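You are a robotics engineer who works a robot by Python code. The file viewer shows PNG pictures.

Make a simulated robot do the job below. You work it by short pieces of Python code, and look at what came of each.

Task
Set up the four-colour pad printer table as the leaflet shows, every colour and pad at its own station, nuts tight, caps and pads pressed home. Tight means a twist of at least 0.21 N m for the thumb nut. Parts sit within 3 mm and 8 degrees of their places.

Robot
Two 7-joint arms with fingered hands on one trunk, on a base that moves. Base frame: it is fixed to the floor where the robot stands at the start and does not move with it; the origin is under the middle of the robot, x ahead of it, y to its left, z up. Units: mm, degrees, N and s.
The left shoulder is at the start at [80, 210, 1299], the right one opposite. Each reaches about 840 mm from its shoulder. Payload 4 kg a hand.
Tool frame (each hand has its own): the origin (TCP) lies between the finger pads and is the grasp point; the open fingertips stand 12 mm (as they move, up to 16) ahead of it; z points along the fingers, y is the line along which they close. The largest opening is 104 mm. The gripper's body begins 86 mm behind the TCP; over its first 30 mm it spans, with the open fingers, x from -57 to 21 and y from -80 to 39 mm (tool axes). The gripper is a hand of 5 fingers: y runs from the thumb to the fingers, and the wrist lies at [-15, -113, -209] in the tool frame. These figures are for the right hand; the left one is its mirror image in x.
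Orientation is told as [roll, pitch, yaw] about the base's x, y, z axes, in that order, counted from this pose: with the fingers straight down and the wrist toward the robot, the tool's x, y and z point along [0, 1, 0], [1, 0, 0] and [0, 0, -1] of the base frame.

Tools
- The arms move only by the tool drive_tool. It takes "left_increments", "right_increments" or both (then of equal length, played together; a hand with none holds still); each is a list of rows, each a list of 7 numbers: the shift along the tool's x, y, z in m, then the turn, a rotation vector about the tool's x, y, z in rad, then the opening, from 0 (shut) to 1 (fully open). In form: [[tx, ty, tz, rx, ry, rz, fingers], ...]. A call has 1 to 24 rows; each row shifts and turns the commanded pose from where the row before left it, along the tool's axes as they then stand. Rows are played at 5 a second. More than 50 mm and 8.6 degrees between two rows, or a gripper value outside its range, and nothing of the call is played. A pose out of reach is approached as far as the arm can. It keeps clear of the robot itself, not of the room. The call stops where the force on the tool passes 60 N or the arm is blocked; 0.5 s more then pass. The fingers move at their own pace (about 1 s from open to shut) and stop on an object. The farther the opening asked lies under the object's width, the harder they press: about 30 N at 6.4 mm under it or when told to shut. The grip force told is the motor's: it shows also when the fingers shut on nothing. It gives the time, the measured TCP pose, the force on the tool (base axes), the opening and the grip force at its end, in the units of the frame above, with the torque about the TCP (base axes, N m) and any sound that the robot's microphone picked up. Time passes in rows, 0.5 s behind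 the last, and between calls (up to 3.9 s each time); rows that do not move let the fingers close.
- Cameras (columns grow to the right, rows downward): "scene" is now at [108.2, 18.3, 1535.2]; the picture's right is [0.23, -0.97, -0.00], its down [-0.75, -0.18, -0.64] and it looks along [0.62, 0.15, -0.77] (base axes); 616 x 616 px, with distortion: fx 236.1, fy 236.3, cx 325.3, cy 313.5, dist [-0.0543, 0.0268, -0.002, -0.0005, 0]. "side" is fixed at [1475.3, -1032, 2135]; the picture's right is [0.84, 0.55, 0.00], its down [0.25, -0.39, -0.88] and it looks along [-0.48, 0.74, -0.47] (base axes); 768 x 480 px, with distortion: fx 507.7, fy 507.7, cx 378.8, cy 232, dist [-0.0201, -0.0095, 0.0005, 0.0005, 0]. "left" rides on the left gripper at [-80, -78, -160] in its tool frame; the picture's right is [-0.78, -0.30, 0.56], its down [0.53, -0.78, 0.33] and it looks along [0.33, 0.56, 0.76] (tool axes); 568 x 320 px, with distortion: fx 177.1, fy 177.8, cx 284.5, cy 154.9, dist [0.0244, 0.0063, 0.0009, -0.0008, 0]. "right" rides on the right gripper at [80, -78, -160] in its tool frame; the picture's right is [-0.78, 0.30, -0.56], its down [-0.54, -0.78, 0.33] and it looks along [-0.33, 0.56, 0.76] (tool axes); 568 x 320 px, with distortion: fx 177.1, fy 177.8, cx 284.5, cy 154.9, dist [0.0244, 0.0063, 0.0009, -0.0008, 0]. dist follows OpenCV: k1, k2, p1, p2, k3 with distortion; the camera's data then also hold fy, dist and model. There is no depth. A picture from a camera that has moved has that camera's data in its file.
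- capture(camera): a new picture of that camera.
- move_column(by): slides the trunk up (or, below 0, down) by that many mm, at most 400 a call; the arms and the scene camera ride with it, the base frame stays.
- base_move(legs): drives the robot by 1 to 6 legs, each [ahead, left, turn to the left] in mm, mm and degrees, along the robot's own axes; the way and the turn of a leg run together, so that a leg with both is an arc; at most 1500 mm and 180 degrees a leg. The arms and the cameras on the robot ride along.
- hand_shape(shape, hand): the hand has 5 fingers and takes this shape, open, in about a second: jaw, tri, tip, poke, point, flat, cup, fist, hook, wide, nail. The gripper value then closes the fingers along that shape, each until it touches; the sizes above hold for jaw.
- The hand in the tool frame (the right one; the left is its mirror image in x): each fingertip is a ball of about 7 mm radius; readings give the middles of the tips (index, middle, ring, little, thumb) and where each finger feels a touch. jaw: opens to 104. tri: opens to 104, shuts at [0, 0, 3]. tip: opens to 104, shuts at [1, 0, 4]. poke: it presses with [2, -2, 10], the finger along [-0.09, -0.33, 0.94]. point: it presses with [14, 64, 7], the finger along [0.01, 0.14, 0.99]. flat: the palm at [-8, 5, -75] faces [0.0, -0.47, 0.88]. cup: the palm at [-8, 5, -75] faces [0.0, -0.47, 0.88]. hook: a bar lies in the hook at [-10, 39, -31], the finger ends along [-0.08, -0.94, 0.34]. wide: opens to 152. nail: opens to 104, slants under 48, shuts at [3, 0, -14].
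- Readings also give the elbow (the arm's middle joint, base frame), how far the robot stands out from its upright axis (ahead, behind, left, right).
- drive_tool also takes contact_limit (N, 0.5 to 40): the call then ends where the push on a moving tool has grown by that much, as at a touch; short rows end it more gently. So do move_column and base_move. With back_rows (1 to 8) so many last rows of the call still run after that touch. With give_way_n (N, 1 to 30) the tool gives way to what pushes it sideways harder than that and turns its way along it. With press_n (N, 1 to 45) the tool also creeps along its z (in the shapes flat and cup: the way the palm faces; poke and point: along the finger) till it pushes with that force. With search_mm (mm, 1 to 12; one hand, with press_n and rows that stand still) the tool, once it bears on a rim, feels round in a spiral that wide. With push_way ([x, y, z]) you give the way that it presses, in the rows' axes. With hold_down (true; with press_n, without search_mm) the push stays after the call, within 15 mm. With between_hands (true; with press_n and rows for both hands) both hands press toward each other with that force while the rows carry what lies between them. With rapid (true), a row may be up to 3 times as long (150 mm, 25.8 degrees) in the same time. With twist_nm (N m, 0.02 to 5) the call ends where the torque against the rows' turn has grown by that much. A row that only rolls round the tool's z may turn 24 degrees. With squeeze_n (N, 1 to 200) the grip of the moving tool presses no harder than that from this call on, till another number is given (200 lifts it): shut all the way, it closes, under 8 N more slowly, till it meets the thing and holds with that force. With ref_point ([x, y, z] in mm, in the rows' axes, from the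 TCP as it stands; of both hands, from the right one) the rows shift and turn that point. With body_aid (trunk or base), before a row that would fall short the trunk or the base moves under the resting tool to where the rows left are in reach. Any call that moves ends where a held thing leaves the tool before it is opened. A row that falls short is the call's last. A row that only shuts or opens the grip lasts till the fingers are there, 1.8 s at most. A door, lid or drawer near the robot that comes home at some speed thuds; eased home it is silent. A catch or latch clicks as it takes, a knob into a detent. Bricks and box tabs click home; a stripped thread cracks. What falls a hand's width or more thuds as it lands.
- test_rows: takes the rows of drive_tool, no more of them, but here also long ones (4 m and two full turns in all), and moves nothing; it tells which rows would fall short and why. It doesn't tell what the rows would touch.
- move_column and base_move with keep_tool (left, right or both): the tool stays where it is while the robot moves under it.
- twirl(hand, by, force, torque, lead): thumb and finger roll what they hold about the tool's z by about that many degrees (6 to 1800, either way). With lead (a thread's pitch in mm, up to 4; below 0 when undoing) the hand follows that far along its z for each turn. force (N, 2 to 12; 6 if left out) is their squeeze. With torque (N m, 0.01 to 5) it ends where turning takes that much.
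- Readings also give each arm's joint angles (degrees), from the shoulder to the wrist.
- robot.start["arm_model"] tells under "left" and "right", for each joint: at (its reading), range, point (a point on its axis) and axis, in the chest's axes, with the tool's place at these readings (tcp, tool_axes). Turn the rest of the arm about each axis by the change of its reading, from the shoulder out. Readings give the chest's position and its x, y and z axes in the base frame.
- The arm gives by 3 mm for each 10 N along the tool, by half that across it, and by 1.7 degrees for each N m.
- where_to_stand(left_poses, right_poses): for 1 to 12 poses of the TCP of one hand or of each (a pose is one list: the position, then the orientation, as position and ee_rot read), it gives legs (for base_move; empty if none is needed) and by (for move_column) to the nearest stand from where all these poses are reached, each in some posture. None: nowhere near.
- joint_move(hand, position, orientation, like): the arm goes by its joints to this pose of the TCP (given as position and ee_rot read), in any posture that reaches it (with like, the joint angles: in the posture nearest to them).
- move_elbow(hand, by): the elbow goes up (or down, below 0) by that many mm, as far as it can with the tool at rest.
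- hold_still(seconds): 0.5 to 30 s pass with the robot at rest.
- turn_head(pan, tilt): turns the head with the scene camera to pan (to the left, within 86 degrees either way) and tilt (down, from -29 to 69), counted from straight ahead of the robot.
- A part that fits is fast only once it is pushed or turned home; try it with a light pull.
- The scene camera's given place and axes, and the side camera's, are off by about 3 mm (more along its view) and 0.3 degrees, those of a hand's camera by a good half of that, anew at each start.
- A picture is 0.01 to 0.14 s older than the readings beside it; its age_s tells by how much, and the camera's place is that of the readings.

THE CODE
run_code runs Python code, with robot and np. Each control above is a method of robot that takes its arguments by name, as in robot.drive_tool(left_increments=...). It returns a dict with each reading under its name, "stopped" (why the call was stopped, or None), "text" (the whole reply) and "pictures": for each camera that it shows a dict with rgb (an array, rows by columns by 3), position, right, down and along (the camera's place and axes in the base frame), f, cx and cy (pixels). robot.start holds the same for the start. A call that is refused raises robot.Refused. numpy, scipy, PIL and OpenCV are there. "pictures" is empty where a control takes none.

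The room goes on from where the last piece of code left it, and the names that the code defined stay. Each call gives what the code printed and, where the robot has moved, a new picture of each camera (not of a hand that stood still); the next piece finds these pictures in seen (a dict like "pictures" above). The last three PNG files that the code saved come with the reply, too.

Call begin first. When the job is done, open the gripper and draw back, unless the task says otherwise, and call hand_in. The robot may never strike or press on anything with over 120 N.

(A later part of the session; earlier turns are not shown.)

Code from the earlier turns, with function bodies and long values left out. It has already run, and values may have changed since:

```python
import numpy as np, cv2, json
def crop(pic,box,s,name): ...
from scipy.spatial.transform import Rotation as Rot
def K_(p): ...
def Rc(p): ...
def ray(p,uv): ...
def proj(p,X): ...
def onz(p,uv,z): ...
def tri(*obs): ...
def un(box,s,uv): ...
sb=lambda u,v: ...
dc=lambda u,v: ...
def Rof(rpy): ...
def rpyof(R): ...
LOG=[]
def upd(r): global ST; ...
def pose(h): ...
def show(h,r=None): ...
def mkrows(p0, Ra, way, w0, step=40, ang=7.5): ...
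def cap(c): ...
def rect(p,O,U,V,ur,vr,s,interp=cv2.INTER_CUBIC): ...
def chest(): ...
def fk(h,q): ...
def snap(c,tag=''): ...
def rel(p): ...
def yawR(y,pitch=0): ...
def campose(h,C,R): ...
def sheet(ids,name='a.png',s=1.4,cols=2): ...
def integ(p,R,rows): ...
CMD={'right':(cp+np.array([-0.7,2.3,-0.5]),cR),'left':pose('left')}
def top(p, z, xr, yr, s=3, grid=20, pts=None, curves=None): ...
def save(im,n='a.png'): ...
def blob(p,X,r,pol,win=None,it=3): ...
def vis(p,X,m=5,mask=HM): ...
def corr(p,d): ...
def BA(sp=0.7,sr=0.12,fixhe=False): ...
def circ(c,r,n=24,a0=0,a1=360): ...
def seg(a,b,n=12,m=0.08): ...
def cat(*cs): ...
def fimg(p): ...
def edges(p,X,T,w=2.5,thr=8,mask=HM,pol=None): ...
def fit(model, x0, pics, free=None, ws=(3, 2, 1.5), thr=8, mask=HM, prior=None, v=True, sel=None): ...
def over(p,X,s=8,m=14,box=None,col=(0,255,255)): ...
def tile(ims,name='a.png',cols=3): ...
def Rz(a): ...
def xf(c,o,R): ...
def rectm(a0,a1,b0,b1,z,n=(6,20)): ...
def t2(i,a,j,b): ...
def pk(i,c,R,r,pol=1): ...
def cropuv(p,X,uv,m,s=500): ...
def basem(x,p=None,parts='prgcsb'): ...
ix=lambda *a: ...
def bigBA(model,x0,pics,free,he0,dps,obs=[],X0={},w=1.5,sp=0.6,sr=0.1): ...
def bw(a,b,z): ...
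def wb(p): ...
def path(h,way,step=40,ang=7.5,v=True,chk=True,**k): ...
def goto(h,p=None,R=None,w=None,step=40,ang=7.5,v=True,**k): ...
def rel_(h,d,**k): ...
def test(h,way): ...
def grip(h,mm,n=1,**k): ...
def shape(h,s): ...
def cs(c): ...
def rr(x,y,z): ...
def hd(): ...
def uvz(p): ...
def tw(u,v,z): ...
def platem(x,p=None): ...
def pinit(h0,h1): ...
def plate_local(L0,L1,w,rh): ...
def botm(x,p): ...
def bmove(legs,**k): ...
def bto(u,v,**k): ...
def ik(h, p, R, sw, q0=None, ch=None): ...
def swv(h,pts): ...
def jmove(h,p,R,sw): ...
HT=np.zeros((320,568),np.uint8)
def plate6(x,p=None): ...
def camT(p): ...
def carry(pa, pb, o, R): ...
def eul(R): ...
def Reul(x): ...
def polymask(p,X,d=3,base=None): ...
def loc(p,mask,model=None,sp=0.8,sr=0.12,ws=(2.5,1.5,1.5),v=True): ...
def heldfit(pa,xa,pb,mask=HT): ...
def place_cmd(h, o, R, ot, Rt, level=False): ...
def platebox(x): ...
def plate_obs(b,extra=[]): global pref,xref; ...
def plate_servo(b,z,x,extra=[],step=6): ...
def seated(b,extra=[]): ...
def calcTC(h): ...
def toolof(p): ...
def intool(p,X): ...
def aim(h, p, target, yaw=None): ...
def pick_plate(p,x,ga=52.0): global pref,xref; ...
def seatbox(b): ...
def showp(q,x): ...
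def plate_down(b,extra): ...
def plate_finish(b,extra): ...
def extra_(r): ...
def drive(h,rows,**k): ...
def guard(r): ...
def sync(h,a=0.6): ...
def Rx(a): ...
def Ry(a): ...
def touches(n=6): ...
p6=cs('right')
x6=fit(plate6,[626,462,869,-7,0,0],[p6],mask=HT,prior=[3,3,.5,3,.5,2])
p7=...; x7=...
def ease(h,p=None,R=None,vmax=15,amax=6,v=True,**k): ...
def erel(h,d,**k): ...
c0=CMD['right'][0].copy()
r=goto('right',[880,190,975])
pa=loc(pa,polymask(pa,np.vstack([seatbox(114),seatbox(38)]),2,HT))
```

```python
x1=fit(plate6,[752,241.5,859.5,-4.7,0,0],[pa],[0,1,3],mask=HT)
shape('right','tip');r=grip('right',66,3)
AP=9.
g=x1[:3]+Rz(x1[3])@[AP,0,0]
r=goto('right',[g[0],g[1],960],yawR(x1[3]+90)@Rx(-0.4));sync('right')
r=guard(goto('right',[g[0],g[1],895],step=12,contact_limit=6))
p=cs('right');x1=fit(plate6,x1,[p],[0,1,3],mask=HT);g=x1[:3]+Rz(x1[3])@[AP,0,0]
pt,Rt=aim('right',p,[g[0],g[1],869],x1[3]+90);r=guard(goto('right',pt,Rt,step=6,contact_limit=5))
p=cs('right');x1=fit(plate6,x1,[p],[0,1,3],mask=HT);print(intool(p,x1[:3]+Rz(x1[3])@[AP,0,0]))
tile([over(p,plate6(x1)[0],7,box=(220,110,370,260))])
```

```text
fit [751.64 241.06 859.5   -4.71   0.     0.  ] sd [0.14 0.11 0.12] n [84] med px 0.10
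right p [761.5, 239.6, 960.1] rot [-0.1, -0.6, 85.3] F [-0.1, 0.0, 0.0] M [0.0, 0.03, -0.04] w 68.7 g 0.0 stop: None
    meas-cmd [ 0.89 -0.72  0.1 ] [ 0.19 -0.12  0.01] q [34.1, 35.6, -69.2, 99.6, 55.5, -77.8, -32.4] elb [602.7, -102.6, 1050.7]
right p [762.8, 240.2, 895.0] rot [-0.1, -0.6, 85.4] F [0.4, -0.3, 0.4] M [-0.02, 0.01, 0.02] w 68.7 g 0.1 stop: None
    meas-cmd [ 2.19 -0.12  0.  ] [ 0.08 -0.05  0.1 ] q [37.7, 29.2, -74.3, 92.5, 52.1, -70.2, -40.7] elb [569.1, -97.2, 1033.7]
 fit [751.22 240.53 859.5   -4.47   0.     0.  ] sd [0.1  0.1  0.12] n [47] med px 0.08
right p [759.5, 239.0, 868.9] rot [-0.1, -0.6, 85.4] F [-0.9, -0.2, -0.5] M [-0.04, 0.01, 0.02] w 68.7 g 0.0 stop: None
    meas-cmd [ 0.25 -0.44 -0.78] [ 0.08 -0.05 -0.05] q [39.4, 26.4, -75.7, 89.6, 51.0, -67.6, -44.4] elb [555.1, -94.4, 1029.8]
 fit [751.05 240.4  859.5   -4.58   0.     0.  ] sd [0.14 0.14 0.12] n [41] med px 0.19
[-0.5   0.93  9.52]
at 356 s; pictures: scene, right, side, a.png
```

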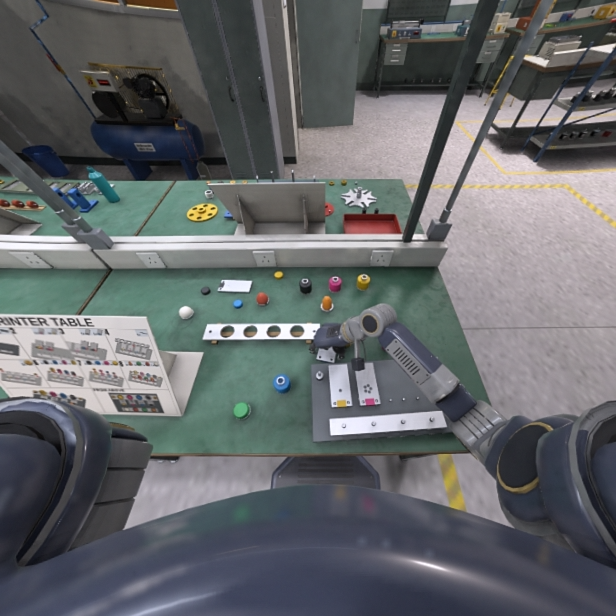

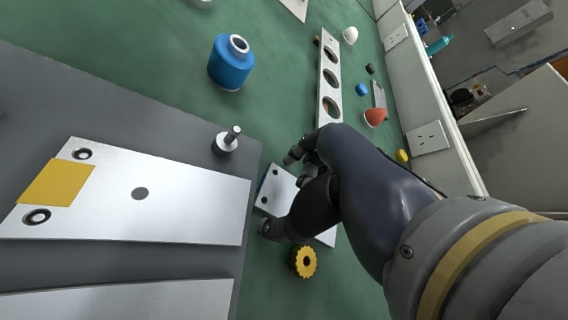

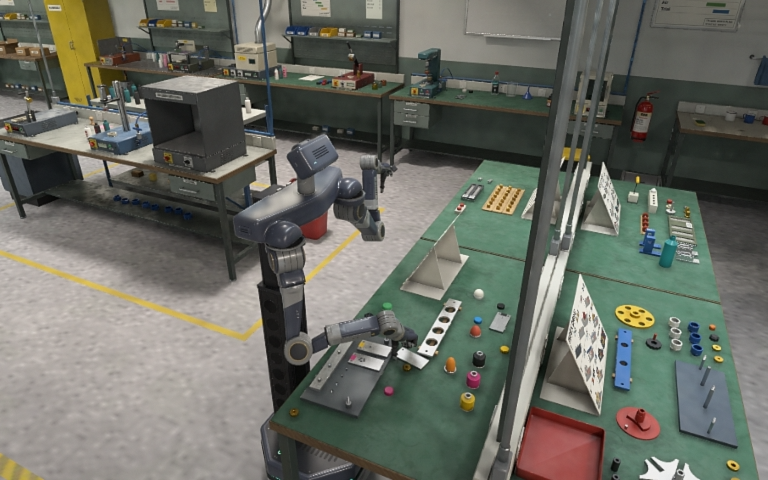

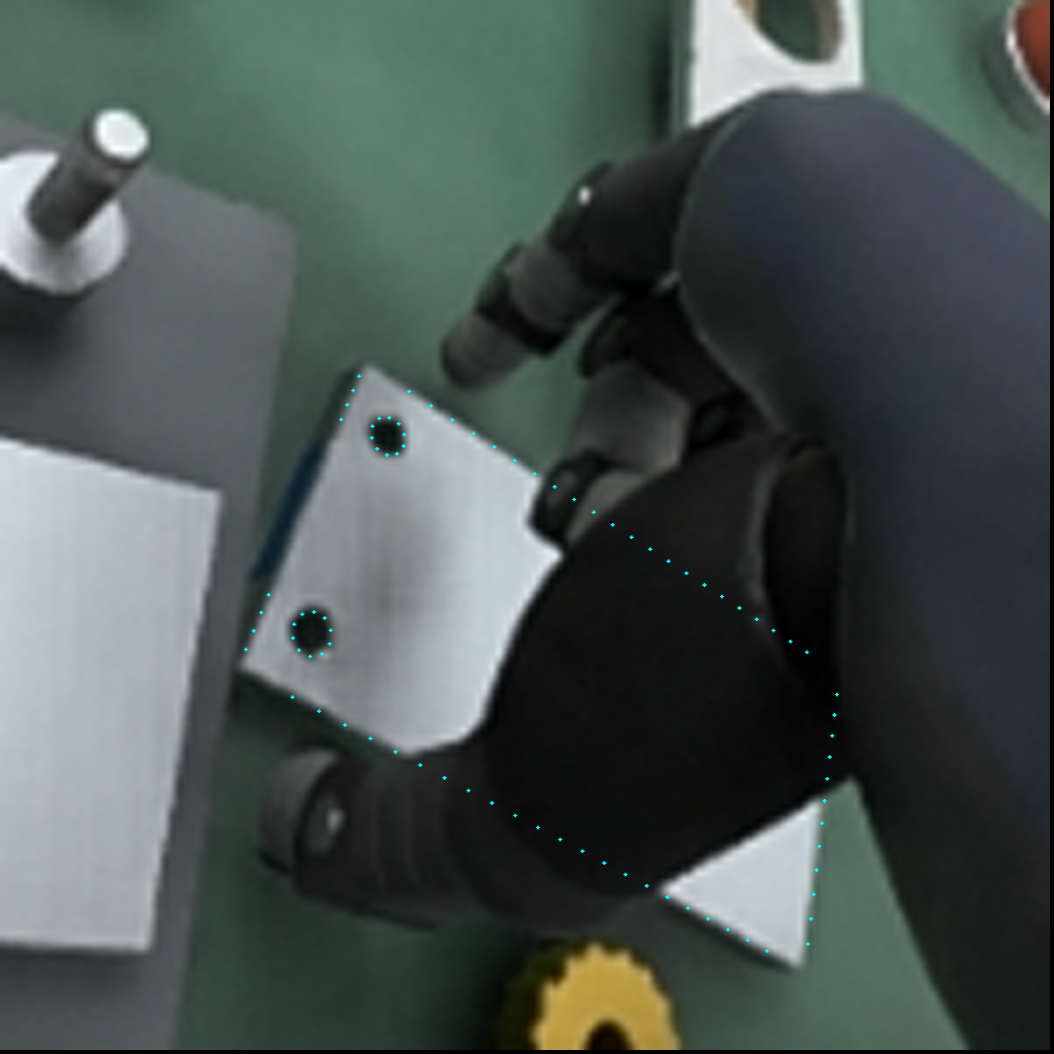

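```python
r=grip('right',61,2)
r=rel_('right',CMD['right'][1]@[-0.5,0.7,0]+[0,0,-10],step=1.0,contact_limit=3);print(r.get('right_touch'))
r=rel_('right',[0,0,-2.0],step=1.0);print(r.get('right_touch'))
r=grip('right',0,4,squeeze_n=22);show('right');print(r.get('right_touch'),r['right_fingertips'])
p5=cs('right')
pA,RA=CMD['right'];pA=pA.copy();pA[2]=pose('right')[0][2]-0.3
dirv=Rz(x1[3])@[1,0,0];axv=Rz(x1[3])@[0,1,0]
pinch=pA+RA@[0,0,3.7];piv=pinch+dirv*(111-AP);piv[2]=850.
def rotv(ax,a): return Rot.from_rotvec(np.array(ax)*np.radians(a)).as_matrix()
def arcpose(th,ph,lift=1.0):
    c=piv+rotv(axv,th)@(pinch-piv)+[0,0,lift*np.sin(np.radians(min(th*2,90)))];R=rotv(axv,ph)@RA
    return (c-R@[0,0,3.7],R,None,50)
ths=[1,3,6,10,14,18,22,26,30,34,38,41,43.5,45]
r=path('right',[arcpose(t,min(t,35)) for t in ths]);print(r.get('right_touch'),r['right_fingertips'])
p6=cs('right')
def xarc(th):
    R=rotv(axv,th)@Reul(x1);o=piv+rotv(axv,th)@(x1[:3]-piv);return np.r_[o,eul(R)]
tile([over(p5,plate6(x1)[0],5,box=(220,110,370,260)),over(p6,plate6(xarc(45))[0],5,box=(220,110,370,260))])
```

```text
right p [759.7, 240.5, 862.0] rot [-0.1, -0.6, 85.4] F [0.5, 1.2, 1.5] M [0.0, 0.04, 0.0] w 61.3 g 0.0 stop: stopped in row 11 (right hand): the force on the tool changed by as much as was asked; the commanded pose now lies on the row's line, as far along as the tool got
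    meas-cmd [0.03 0.55 0.04] [ 0.08 -0.05 -0.05] q [39.1, 25.9, -75.8, 88.5, 50.8, -66.5, -45.2] elb [556.4, -90.5, 1025.2]
[None, None, None, None, [3.7, -43.3, 10.5]]
right p [760.0, 240.8, 861.6] rot [-0.1, -0.5, 85.4] F [-0.7, 0.7, 5.1] M [-0.27, 0.06, -0.03] w 60.8 g 0.1 stop: None
    meas-cmd [0.33 0.85 1.64] [-0.02 -0.04 -0.05] q [38.6, 26.2, -75.6, 88.1, 50.9, -66.5, -45.0] elb [559.3, -92.6, 1027.5]
[None, None, None, None, [4.1, -44.0, 10.4]]
right p [760.1, 240.0, 861.8] rot [-0.1, -0.2, 85.5] F [-0.8, -1.0, 7.5] M [-0.13, 0.05, -0.04] w 47.2 g 22.1 stop: None
[[0.4, 27.1, 4.5], None, None, None, [1.1, -31.0, 4.9]] [[-0.1, 30.0, 4.6], [-9.1, -3.0, -52.3], [-25.1, -7.4, -59.7], [-36.0, -8.0, -67.0], [-0.1, -33.9, 3.3]]
right p [796.9, 237.9, 930.5] rot [35.0, -0.2, 85.1] F [-0.7, 0.0, -3.8] M [-0.06, 0.03, 0.0] w 45.5 g 21.4 stop: None
    meas-cmd [-0.17  0.95 -1.17] [-0.23  0.08 -0.04] q [16.9, 48.2, -55.9, 54.7, 87.6, -87.8, -42.4] elb [671.8, -63.0, 1093.2]
[[0.9, 26.4, 3.5], None, None, None, [0.2, -28.6, 2.5]] [[0.5, 30.8, 4.1], [-9.5, -2.1, -58.1], [-24.4, -4.7, -64.6], [-37.3, -4.4, -69.1], [-0.3, -33.3, 2.1]]
at 368 s; pictures: scene, right, side, a.png
```

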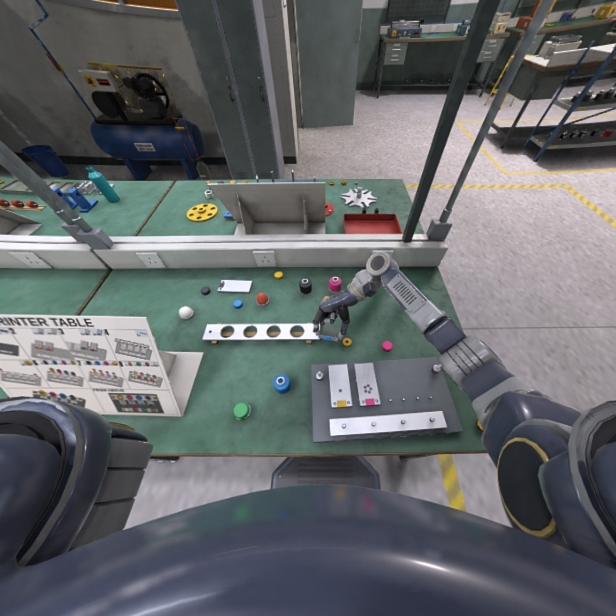

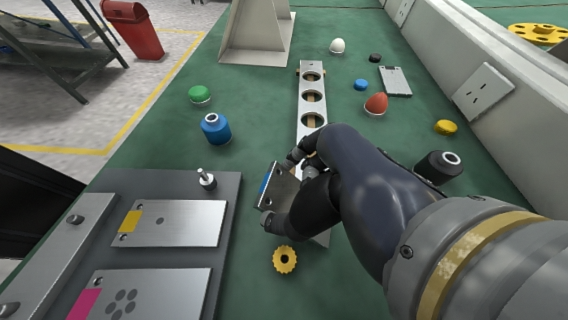

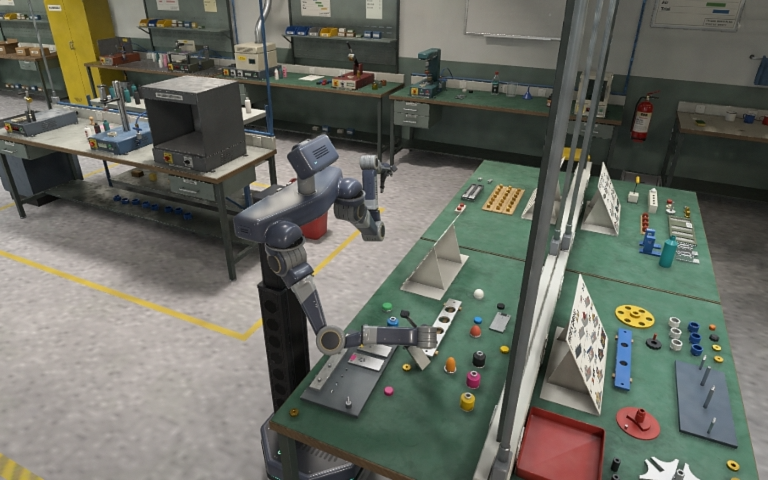

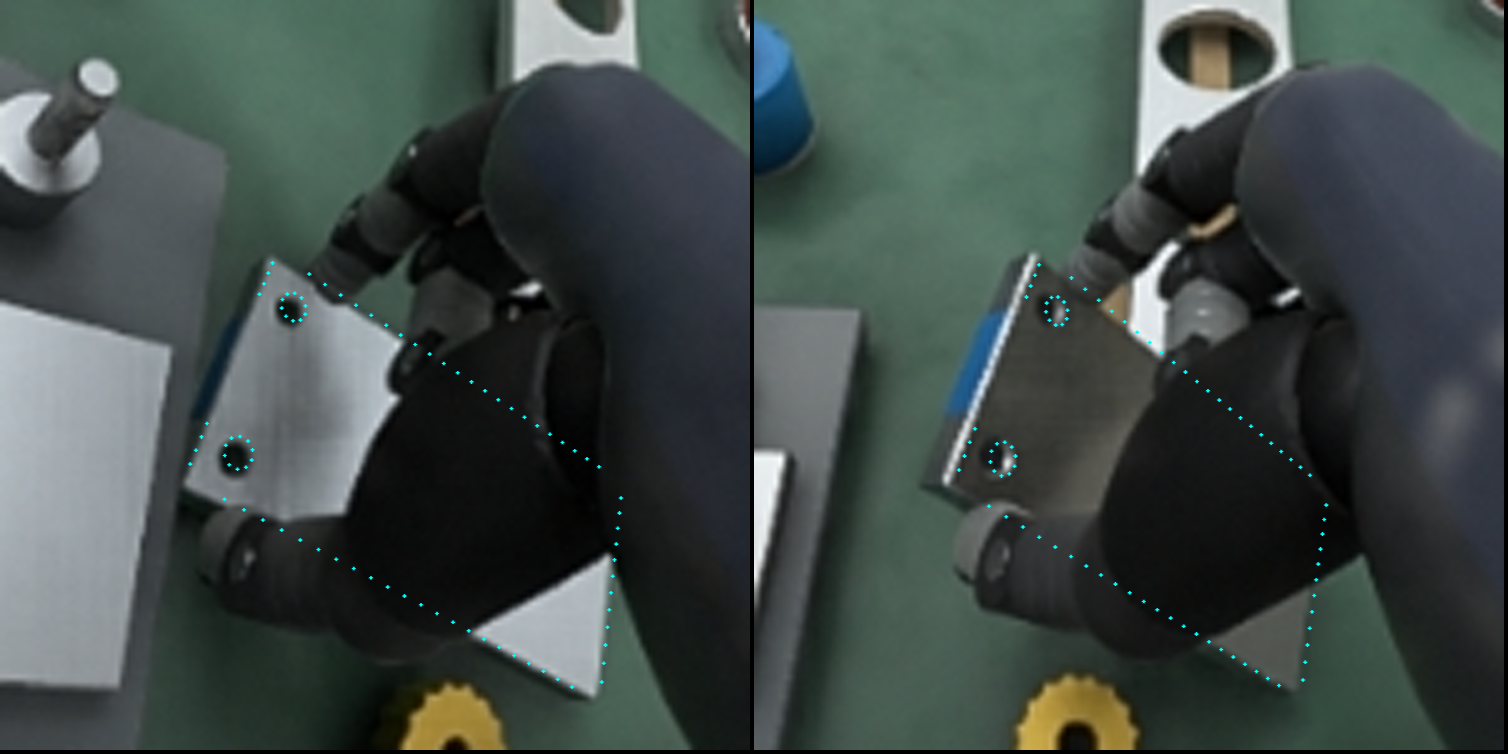

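```python
ths=[46,48,51,54,57,60,63,66,69,72,75,78,81,83,85,86,86.5]
phs=[35,35,35,34,32,30,27,24,21,18,15,12,9,6,3,1,0]
r=path('right',[arcpose(t,f,0.6) for t,f in zip(ths,phs)]);print(r.get('right_touch'),r['right_fingertips'])
p7=cs('right')
r=rel_('right',[0,0,5],step=1.5);print(r.get('right_touch'),r['right_fingertips'])
p8=cs('right')
def boxedges(x):
    c=platebox(x);E=[(0,1),(2,3),(4,5),(6,7),(0,2),(1,3),(4,6),(5,7),(0,4),(1,5),(2,6),(3,7)]
    return np.vstack([seg(c[i],c[j],10,0)[0] for i,j in E])
tile([over(p7,boxedges(xarc(86.5)),5,box=(220,110,370,260)),over(p8,boxedges(xarc(86.5)+[0,0,5,0,0,0]),5,box=(220,110,370,260))])
```

```text
right p [861.6, 231.4, 956.4] rot [-0.1, -0.4, 85.3] F [-0.4, -1.2, -5.1] M [-0.02, 0.05, 0.04] w 45.5 g 22.0 stop: None
    meas-cmd [-1.3  -0.28 -0.19] [-0.12 -0.03 -0.15] q [25.7, 48.6, -62.7, 77.1, 67.8, -72.7, -43.4] elb [661.0, -95.4, 1094.4]
[[0.3, 26.7, 4.2], None, None, None, [2.1, -29.4, 3.1]] [[0.5, 30.8, 4.1], [-9.5, -2.1, -58.1], [-24.8, -3.7, -65.2], [-37.3, -4.4, -69.1], [0.8, -32.5, 2.5]]
right p [862.0, 232.4, 960.8] rot [-0.1, -0.4, 85.3] F [0.0, 0.4, -5.8] M [0.01, 0.01, 0.03] w 45.5 g 22.0 stop: None
    meas-cmd [-0.9   0.72 -0.79] [-0.12 -0.03 -0.15] q [25.6, 48.9, -62.5, 77.4, 67.9, -73.2, -43.0] elb [663.7, -94.9, 1098.4]
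[[0.4, 26.7, 3.9], None, None, None, [1.2, -29.1, 2.8]] [[0.5, 30.8, 4.1], [-9.5, -2.1, -58.1], [-24.8, -3.7, -65.2], [-37.3, -4.4, -69.1], [0.9, -33.2, 3.1]]
at 376 s; pictures: scene, right, side, a.png
```

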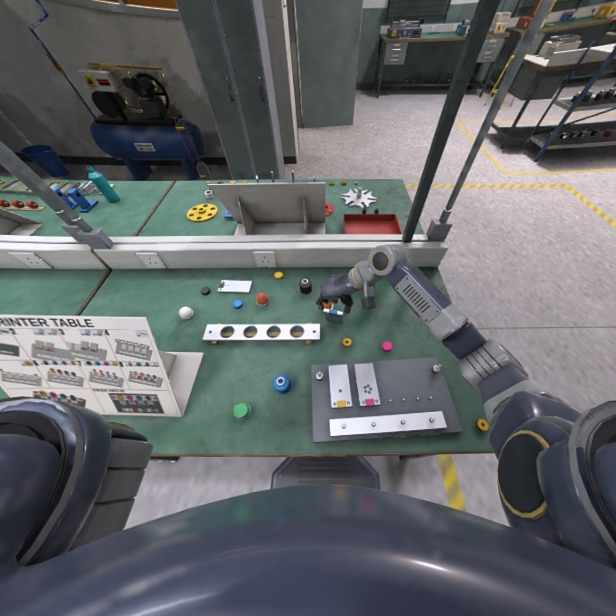

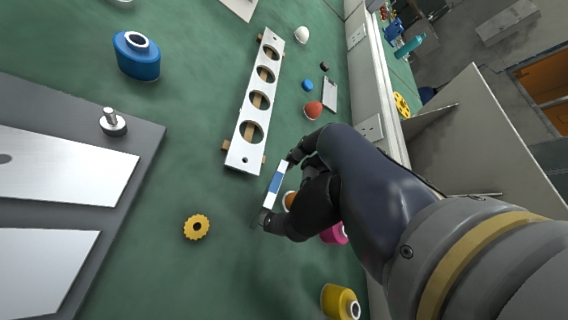

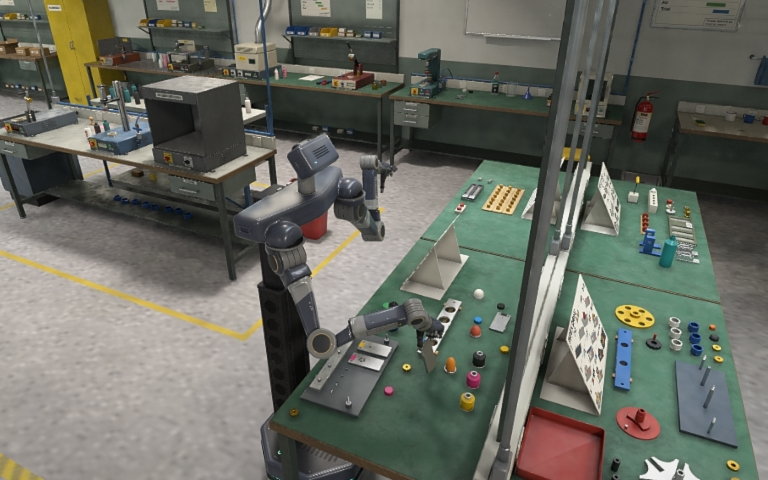

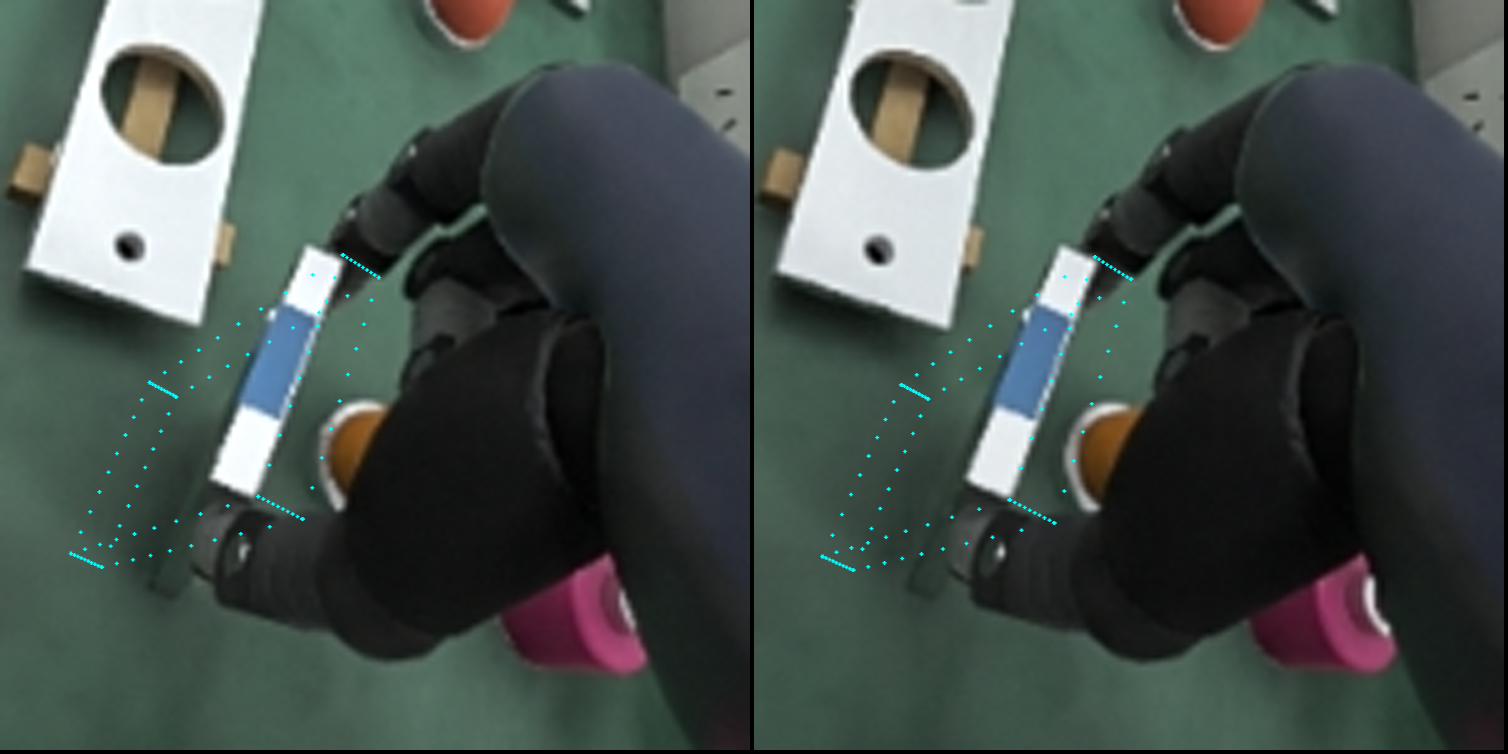

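```python
Rn=yawR(85.3)
r=ease('right',[862,100,960],Rn,vmax=14);print(r.get('right_touch'))
r=ease('right',[940,-40,960],vmax=14);print(r.get('right_touch'))
test('right',[([940,-40,960],yawR(10),None),([940,-40,960],yawR(-75),None),([845,-65,862],yawR(-75),None)])
p7=cs('right')
tile([over(p7,[[0,0,0]],5,box=(220,110,370,260))])
```

```text
right p [862.0, 98.2, 959.7] rot [0.0, 0.0, 85.3] F [0.1, -0.5, -5.2] M [0.0, 0.04, 0.01] w 45.5 g 22.4 stop: None
    meas-cmd [ 0.  -1.8 -0.3] [-0. -0. -0.] q [45.9, 45.5, -62.0, 82.5, 71.9, -83.8, -57.3] elb [611.8, -152.8, 1081.3]
[[-0.1, 27.1, 4.4], None, None, None, [1.0, -28.5, 3.5]]
right p [939.7, -38.8, 959.7] rot [0.0, 0.0, 85.3] F [-0.1, -0.1, -4.7] M [-0.01, 0.06, -0.04] w 45.5 g 22.2 stop: None
    meas-cmd [-0.3  1.2 -0.3] [-0. -0. -0.] q [46.1, 58.6, -55.1, 52.8, 81.4, -89.3, -82.1] elb [642.1, -180.9, 1135.3]
[[-0.7, 27.7, 3.3], None, None, None, [0.7, -28.1, 2.9]]
every row is in reach
right fingertips at the last pose, as now bent (base frame): [[852.0, -95.0, 858.0], [835.0, -65.0, 920.0], [819.0, -67.0, 927.0], [807.0, -69.0, 932.0], [835.0, -33.0, 859.0]]
at 386 s; pictures: scene, right, side, a.png
```

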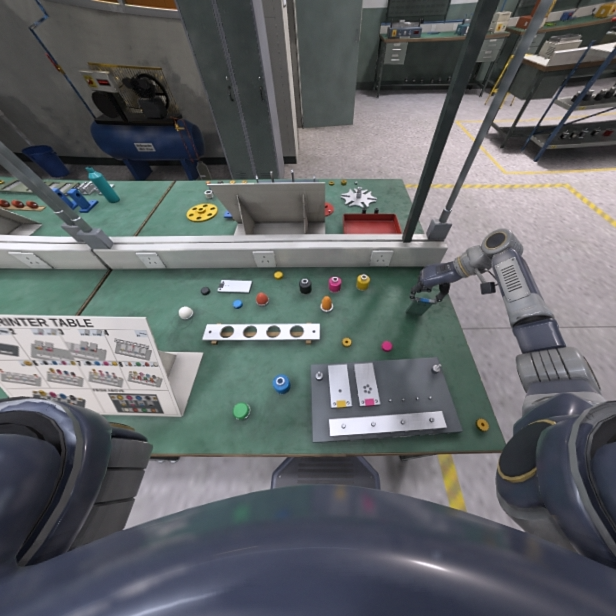

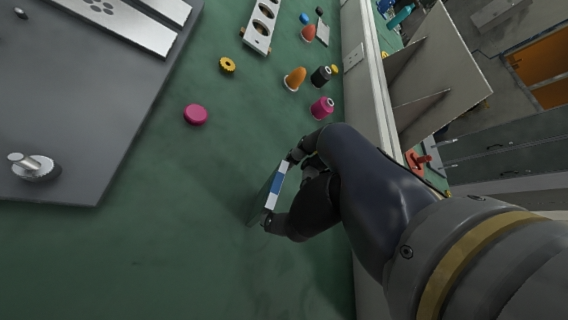

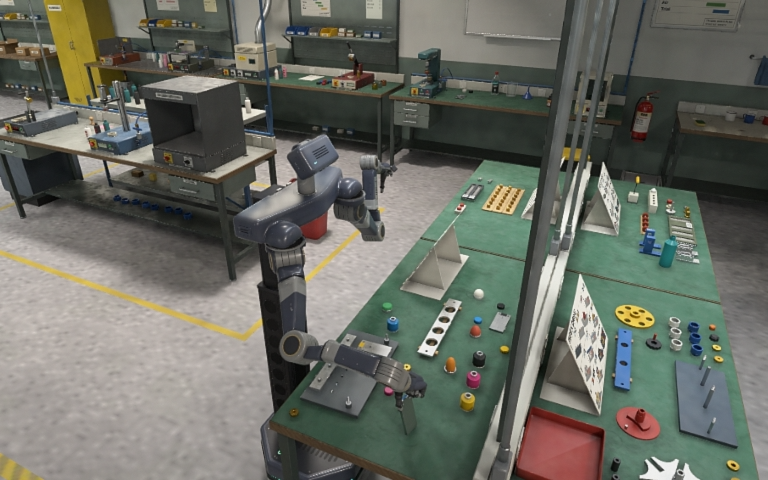

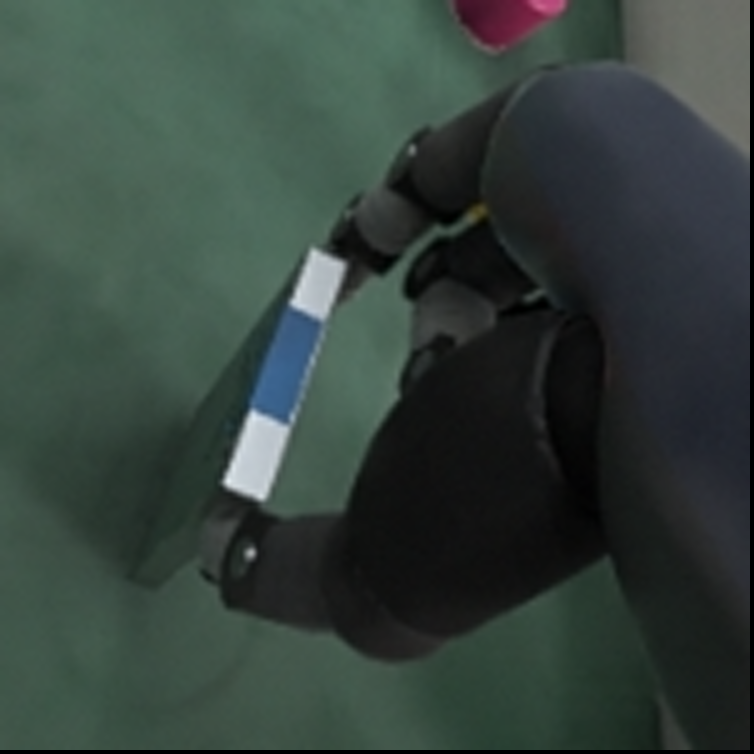

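```python
r=ease('right',[960,-35,961],yawR(5),amax=6);print(r.get('right_touch'))
r=ease('right',[990,-25,961],yawR(-75),amax=6);print(r.get('right_touch'))
r=rel_('right',[0,0,-12],step=1,contact_limit=3);print(r.get('right_touch'))
p8=cs('right')
def hang(p,th,ap=9.,dn=2.5):
    t,R=toolof(p);c=t+R@[0.5,-1,3.6]
    d=-R[:,0]*np.array([1,1,0]);d/=np.linalg.norm(d);ax=np.cross([0,0,1],d)
    Rp=rotv(ax,th)@np.c_[d,ax,[0,0,1]];return np.r_[c-Rp@[ap,0,-dn],eul(Rp)]
tile([over(p8,boxedges(hang(p8,th)),4,box=(220,110,370,260)) for th in(68,74,80)])
```

```text
right p [958.6, -34.7, 960.3] rot [-0.3, 0.1, 5.0] F [-0.3, -0.2, -5.7] M [0.02, 0.04, -0.07] w 44.6 g 22.1 stop: None
    meas-cmd [-1.4  0.3 -0.7] [-0.31  0.07  0.  ] q [52.6, 40.8, -58.2, 86.8, 27.6, -71.4, 12.6] elb [579.1, -157.3, 1066.0]
[[-0.1, 28.3, 4.2], None, None, None, [0.5, -27.8, 2.7]]
right p [964.3, -33.4, 964.0] rot [0.1, 0.0, -11.6] F [0.1, 0.3, -0.1] M [0.04, 0.0, 0.01] w 13.4 g 0.1 stop: stopped in row 7 (right hand): the held thing left the tool; the commanded pose is now the measured one
Traceback (most recent call last):
  File "code50", line 3, in <module>
    r=ease('right',[990,-25,961],yawR(-75),amax=6);print(r.get('right_touch'))
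  File "code44", line 8, in ease
    r=path(h,[(p0+t*(p-p0),Ra@Rot.from_rotvec(rv*t).as_matrix(),None,50) for t in s],ang=8.5,v=v and j==parts-1,**k)
  File "code17", line 18, in path
    r=drive(h,rows[i:i+24],**k)
  File "code40", line 11, in drive
    if r['stopped'] and not('changed by as much' in r['stopped'] or 'twist_nm' in k or 'search_mm' in k): show(h,r);raise Exception('STOP: '+r['stopped'])
                                                                                                                    ^^^^^^^^^^^^^^^^^^^^^^^^^^^^^^^^^^^^^^
Exception: STOP: stopped in row 7 (right hand): the held thing left the tool; the commanded pose is now the measured one
at 394 s; pictures: scene, right, side
```

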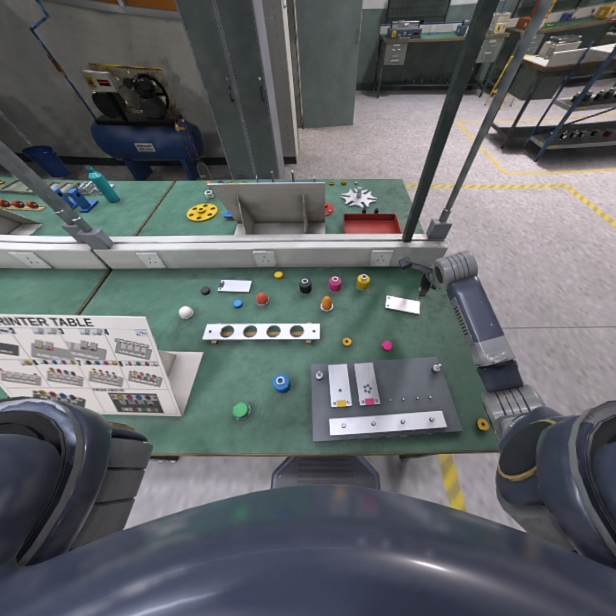

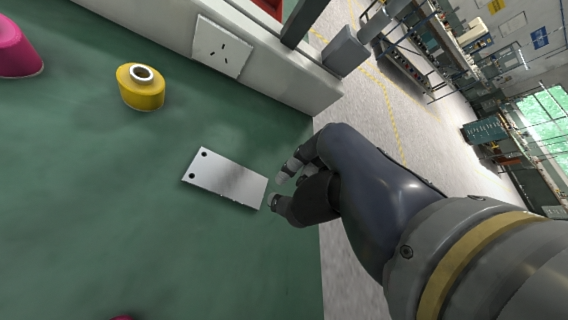

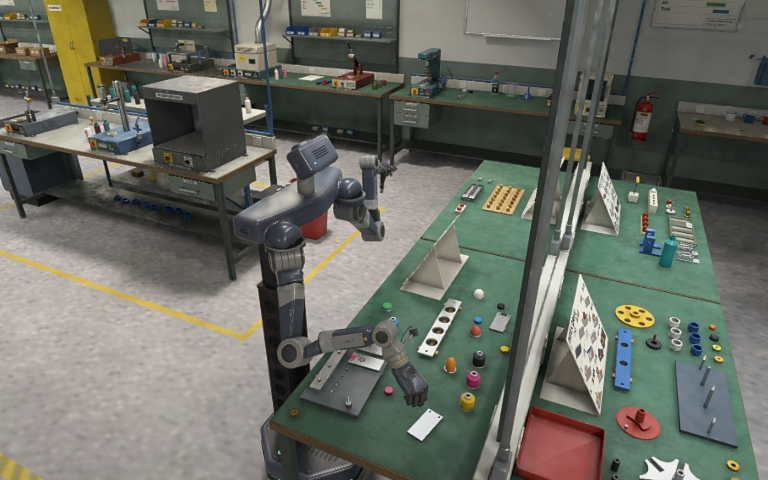

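```python
r=goto('right',w=70/104);sync('right')
pa=cs('right')
save(top(pa,859.5,(860,1060),(-120,160),4,grid=10),'a.png')
```

```text
right p [964.4, -32.4, 962.9] rot [0.1, 0.0, -11.6] F [-0.1, 0.0, 0.1] M [-0.02, -0.01, 0.04] w 68.3 g 0.0 stop: None
    meas-cmd [ 0.1  1.  -1.1] [0. 0. 0.] q [46.8, 40.7, -57.0, 86.6, 15.2, -76.7, 32.8] elb [592.2, -139.2, 1067.5]
at 398 s; pictures: scene, right, side, a.png
```

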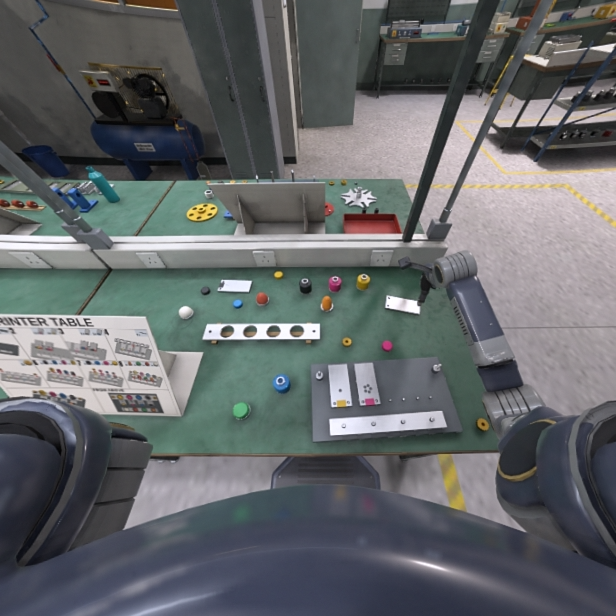

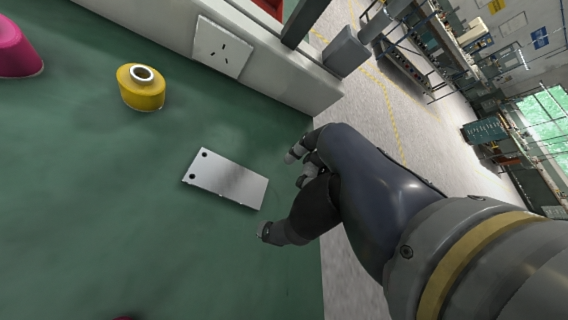

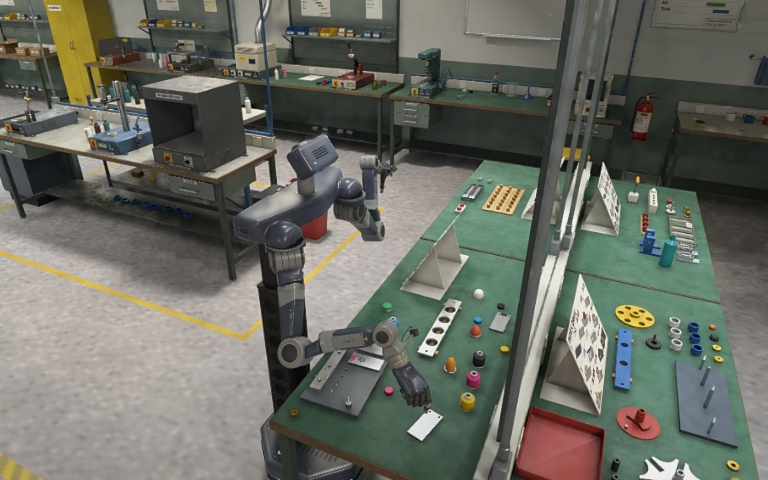

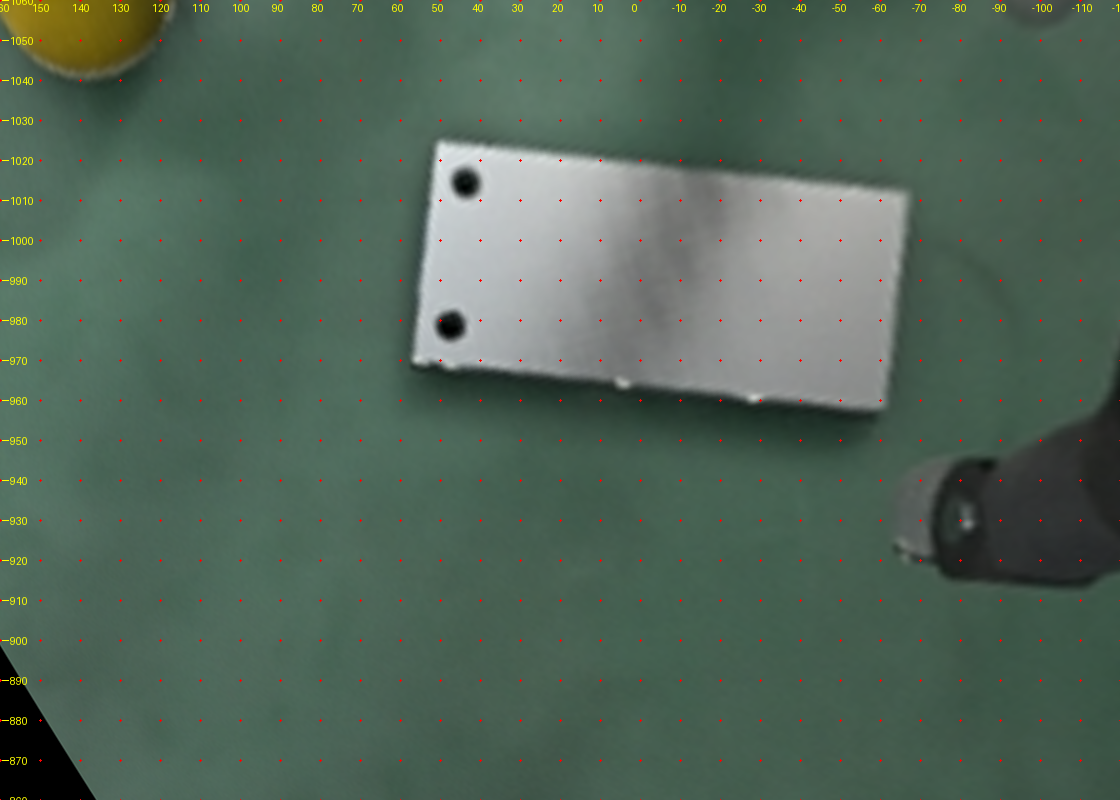

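```python
x1=fit(plate6,[996.5,45,859.5,-96,0,0],[pa],[0,1,3],mask=HT)
g=x1[:3]+Rz(x1[3])@[51.3,0,0]
r=goto('right',[g[0],g[1],900],yawR(x1[3]+90));sync('right')
shape('right','nail');r=grip('right',66,4);print(r['right_fingertips'])
r=goto('right',[g[0],g[1],872])
p=cs('right');x1=fit(plate6,x1,[p],[0,1,3],mask=HT);g=x1[:3]+Rz(x1[3])@[51.3,0,0]
pt,Rt=aim('right',p,[g[0],g[1],862],x1[3]+90);r=goto('right',pt,Rt,step=6)
p=cs('right');x1=fit(plate6,x1,[p],[0,1,3],mask=HT);print(intool(p,x1[:3]+Rz(x1[3])@[51.3,0,0]))
ims=[]
for mm in(66,61,57.5):
    r=grip('right',mm,2)
    r=rel_('right',[0,0,-12],step=1.0,contact_limit=3);print(r.get('right_touch'),r['right_fingertips'][0],r['right_fingertips'][4])
    p=cs('right');ims.append(over(p,plate6(x1)[0],5,box=(210,120,340,260)))
tile(ims)
```

```text
fit [996.47  45.53 859.5  -96.19   0.     0.  ] sd [0.12 0.17 0.12] n [82] med px 0.15
right p [990.7, -5.0, 900.2] rot [0.0, 0.2, -6.3] F [-0.6, 0.2, 0.0] M [0.03, 0.0, -0.02] w 68.3 g 0.0 stop: None
    meas-cmd [-0.24  0.47  0.2 ] [ 0.02  0.2  -0.11] q [41.9, 39.9, -59.3, 74.1, 15.4, -63.6, 31.3] elb [601.9, -127.7, 1063.7]
[[0.5, 40.1, -0.1], [-9.1, -4.0, -47.0], [-24.4, -7.2, -55.1], [-36.8, -7.3, -61.3], [0.8, -41.0, -1.1]]
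right p [992.1, -7.3, 871.7] rot [0.1, 0.1, -6.3] F [-0.3, 0.5, -0.2] M [-0.01, 0.01, 0.03] w 65.8 g 0.1 stop: None
    meas-cmd [ 1.16 -1.83 -0.3 ] [ 0.1  -0.03 -0.04] q [40.9, 38.5, -59.3, 69.7, 14.1, -58.7, 31.3] elb [600.5, -123.0, 1059.1]
 fit [996.83  45.6  859.5  -96.37   0.     0.  ] sd [0.11 0.1  0.21] n [46] med px 0.19
right p [990.3, -5.0, 863.6] rot [0.1, 0.2, -6.3] F [-1.0, 0.6, -0.1] M [-0.04, 0.0, 0.0] w 65.8 g 0.0 stop: None
    meas-cmd [ 2.01 -0.46  1.57] [0.11 0.07 0.13] q [40.9, 37.4, -59.5, 69.1, 13.2, -57.5, 31.6] elb [594.2, -121.6, 1050.9]
 fit [995.92  44.54 859.5  -96.38   0.     0.  ] sd [0.1  0.08 0.21] n [44] med px 0.12
[-0.58  0.44  2.34]
right p [990.0, -4.6, 857.8] rot [0.1, 0.2, -6.3] F [0.2, -0.6, 0.6] M [-0.04, 0.01, -0.01] w 65.7 g 0.0 stop: stopped in row 7 (right hand): the force on the tool changed by as much as was asked; the commanded pose now lies on the row's line, as far along as the tool got
    meas-cmd [ 1.71 -0.06  0.02] [0.11 0.07 0.13] q [40.8, 37.0, -59.5, 68.6, 12.9, -57.0, 31.6] elb [595.6, -117.3, 1053.2]
None [0.5, 40.1, -0.1] [-1.8, -40.6, -1.1]
right p [988.8, -5.3, 855.5] rot [0.1, 0.0, -6.2] F [1.3, 0.2, 0.5] M [-0.01, -0.01, 0.02] w 60.9 g 6.1 stop: stopped in row 5 (right hand): the force on the tool changed by as much as was asked; the commanded pose now lies on the row's line, as far along as the tool got
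    meas-cmd [ 0.51 -0.76  0.02] [ 0.09 -0.13  0.23] q [40.8, 36.8, -59.4, 68.3, 12.8, -56.4, 31.5] elb [594.8, -117.6, 1052.1]
[[0.6, 28.5, -4.4], None, None, None, [1.3, -27.3, -4.7]] [-0.2, 33.4, -4.7] [0.6, -34.6, -5.3]
right p [988.6, -4.5, 853.2] rot [0.0, 0.1, -6.3] F [0.5, -0.3, 0.4] M [-0.01, -0.03, -0.01] w 57.9 g 3.3 stop: stopped in row 5 (right hand): the force on the tool changed by as much as was asked; the commanded pose now lies on the row's line, as far along as the tool got
    meas-cmd [0.31 0.04 0.02] [-0.   -0.02  0.13] q [40.7, 36.7, -59.3, 67.9, 12.7, -56.0, 31.4] elb [592.8, -118.5, 1051.1]
[[0.7, 28.3, -5.7], None, None, None, [-1.0, -26.6, -6.9]] [-0.2, 34.0, -6.0] [0.0, -34.3, -7.0]
at 416 s; pictures: scene, right, side, a.png
```

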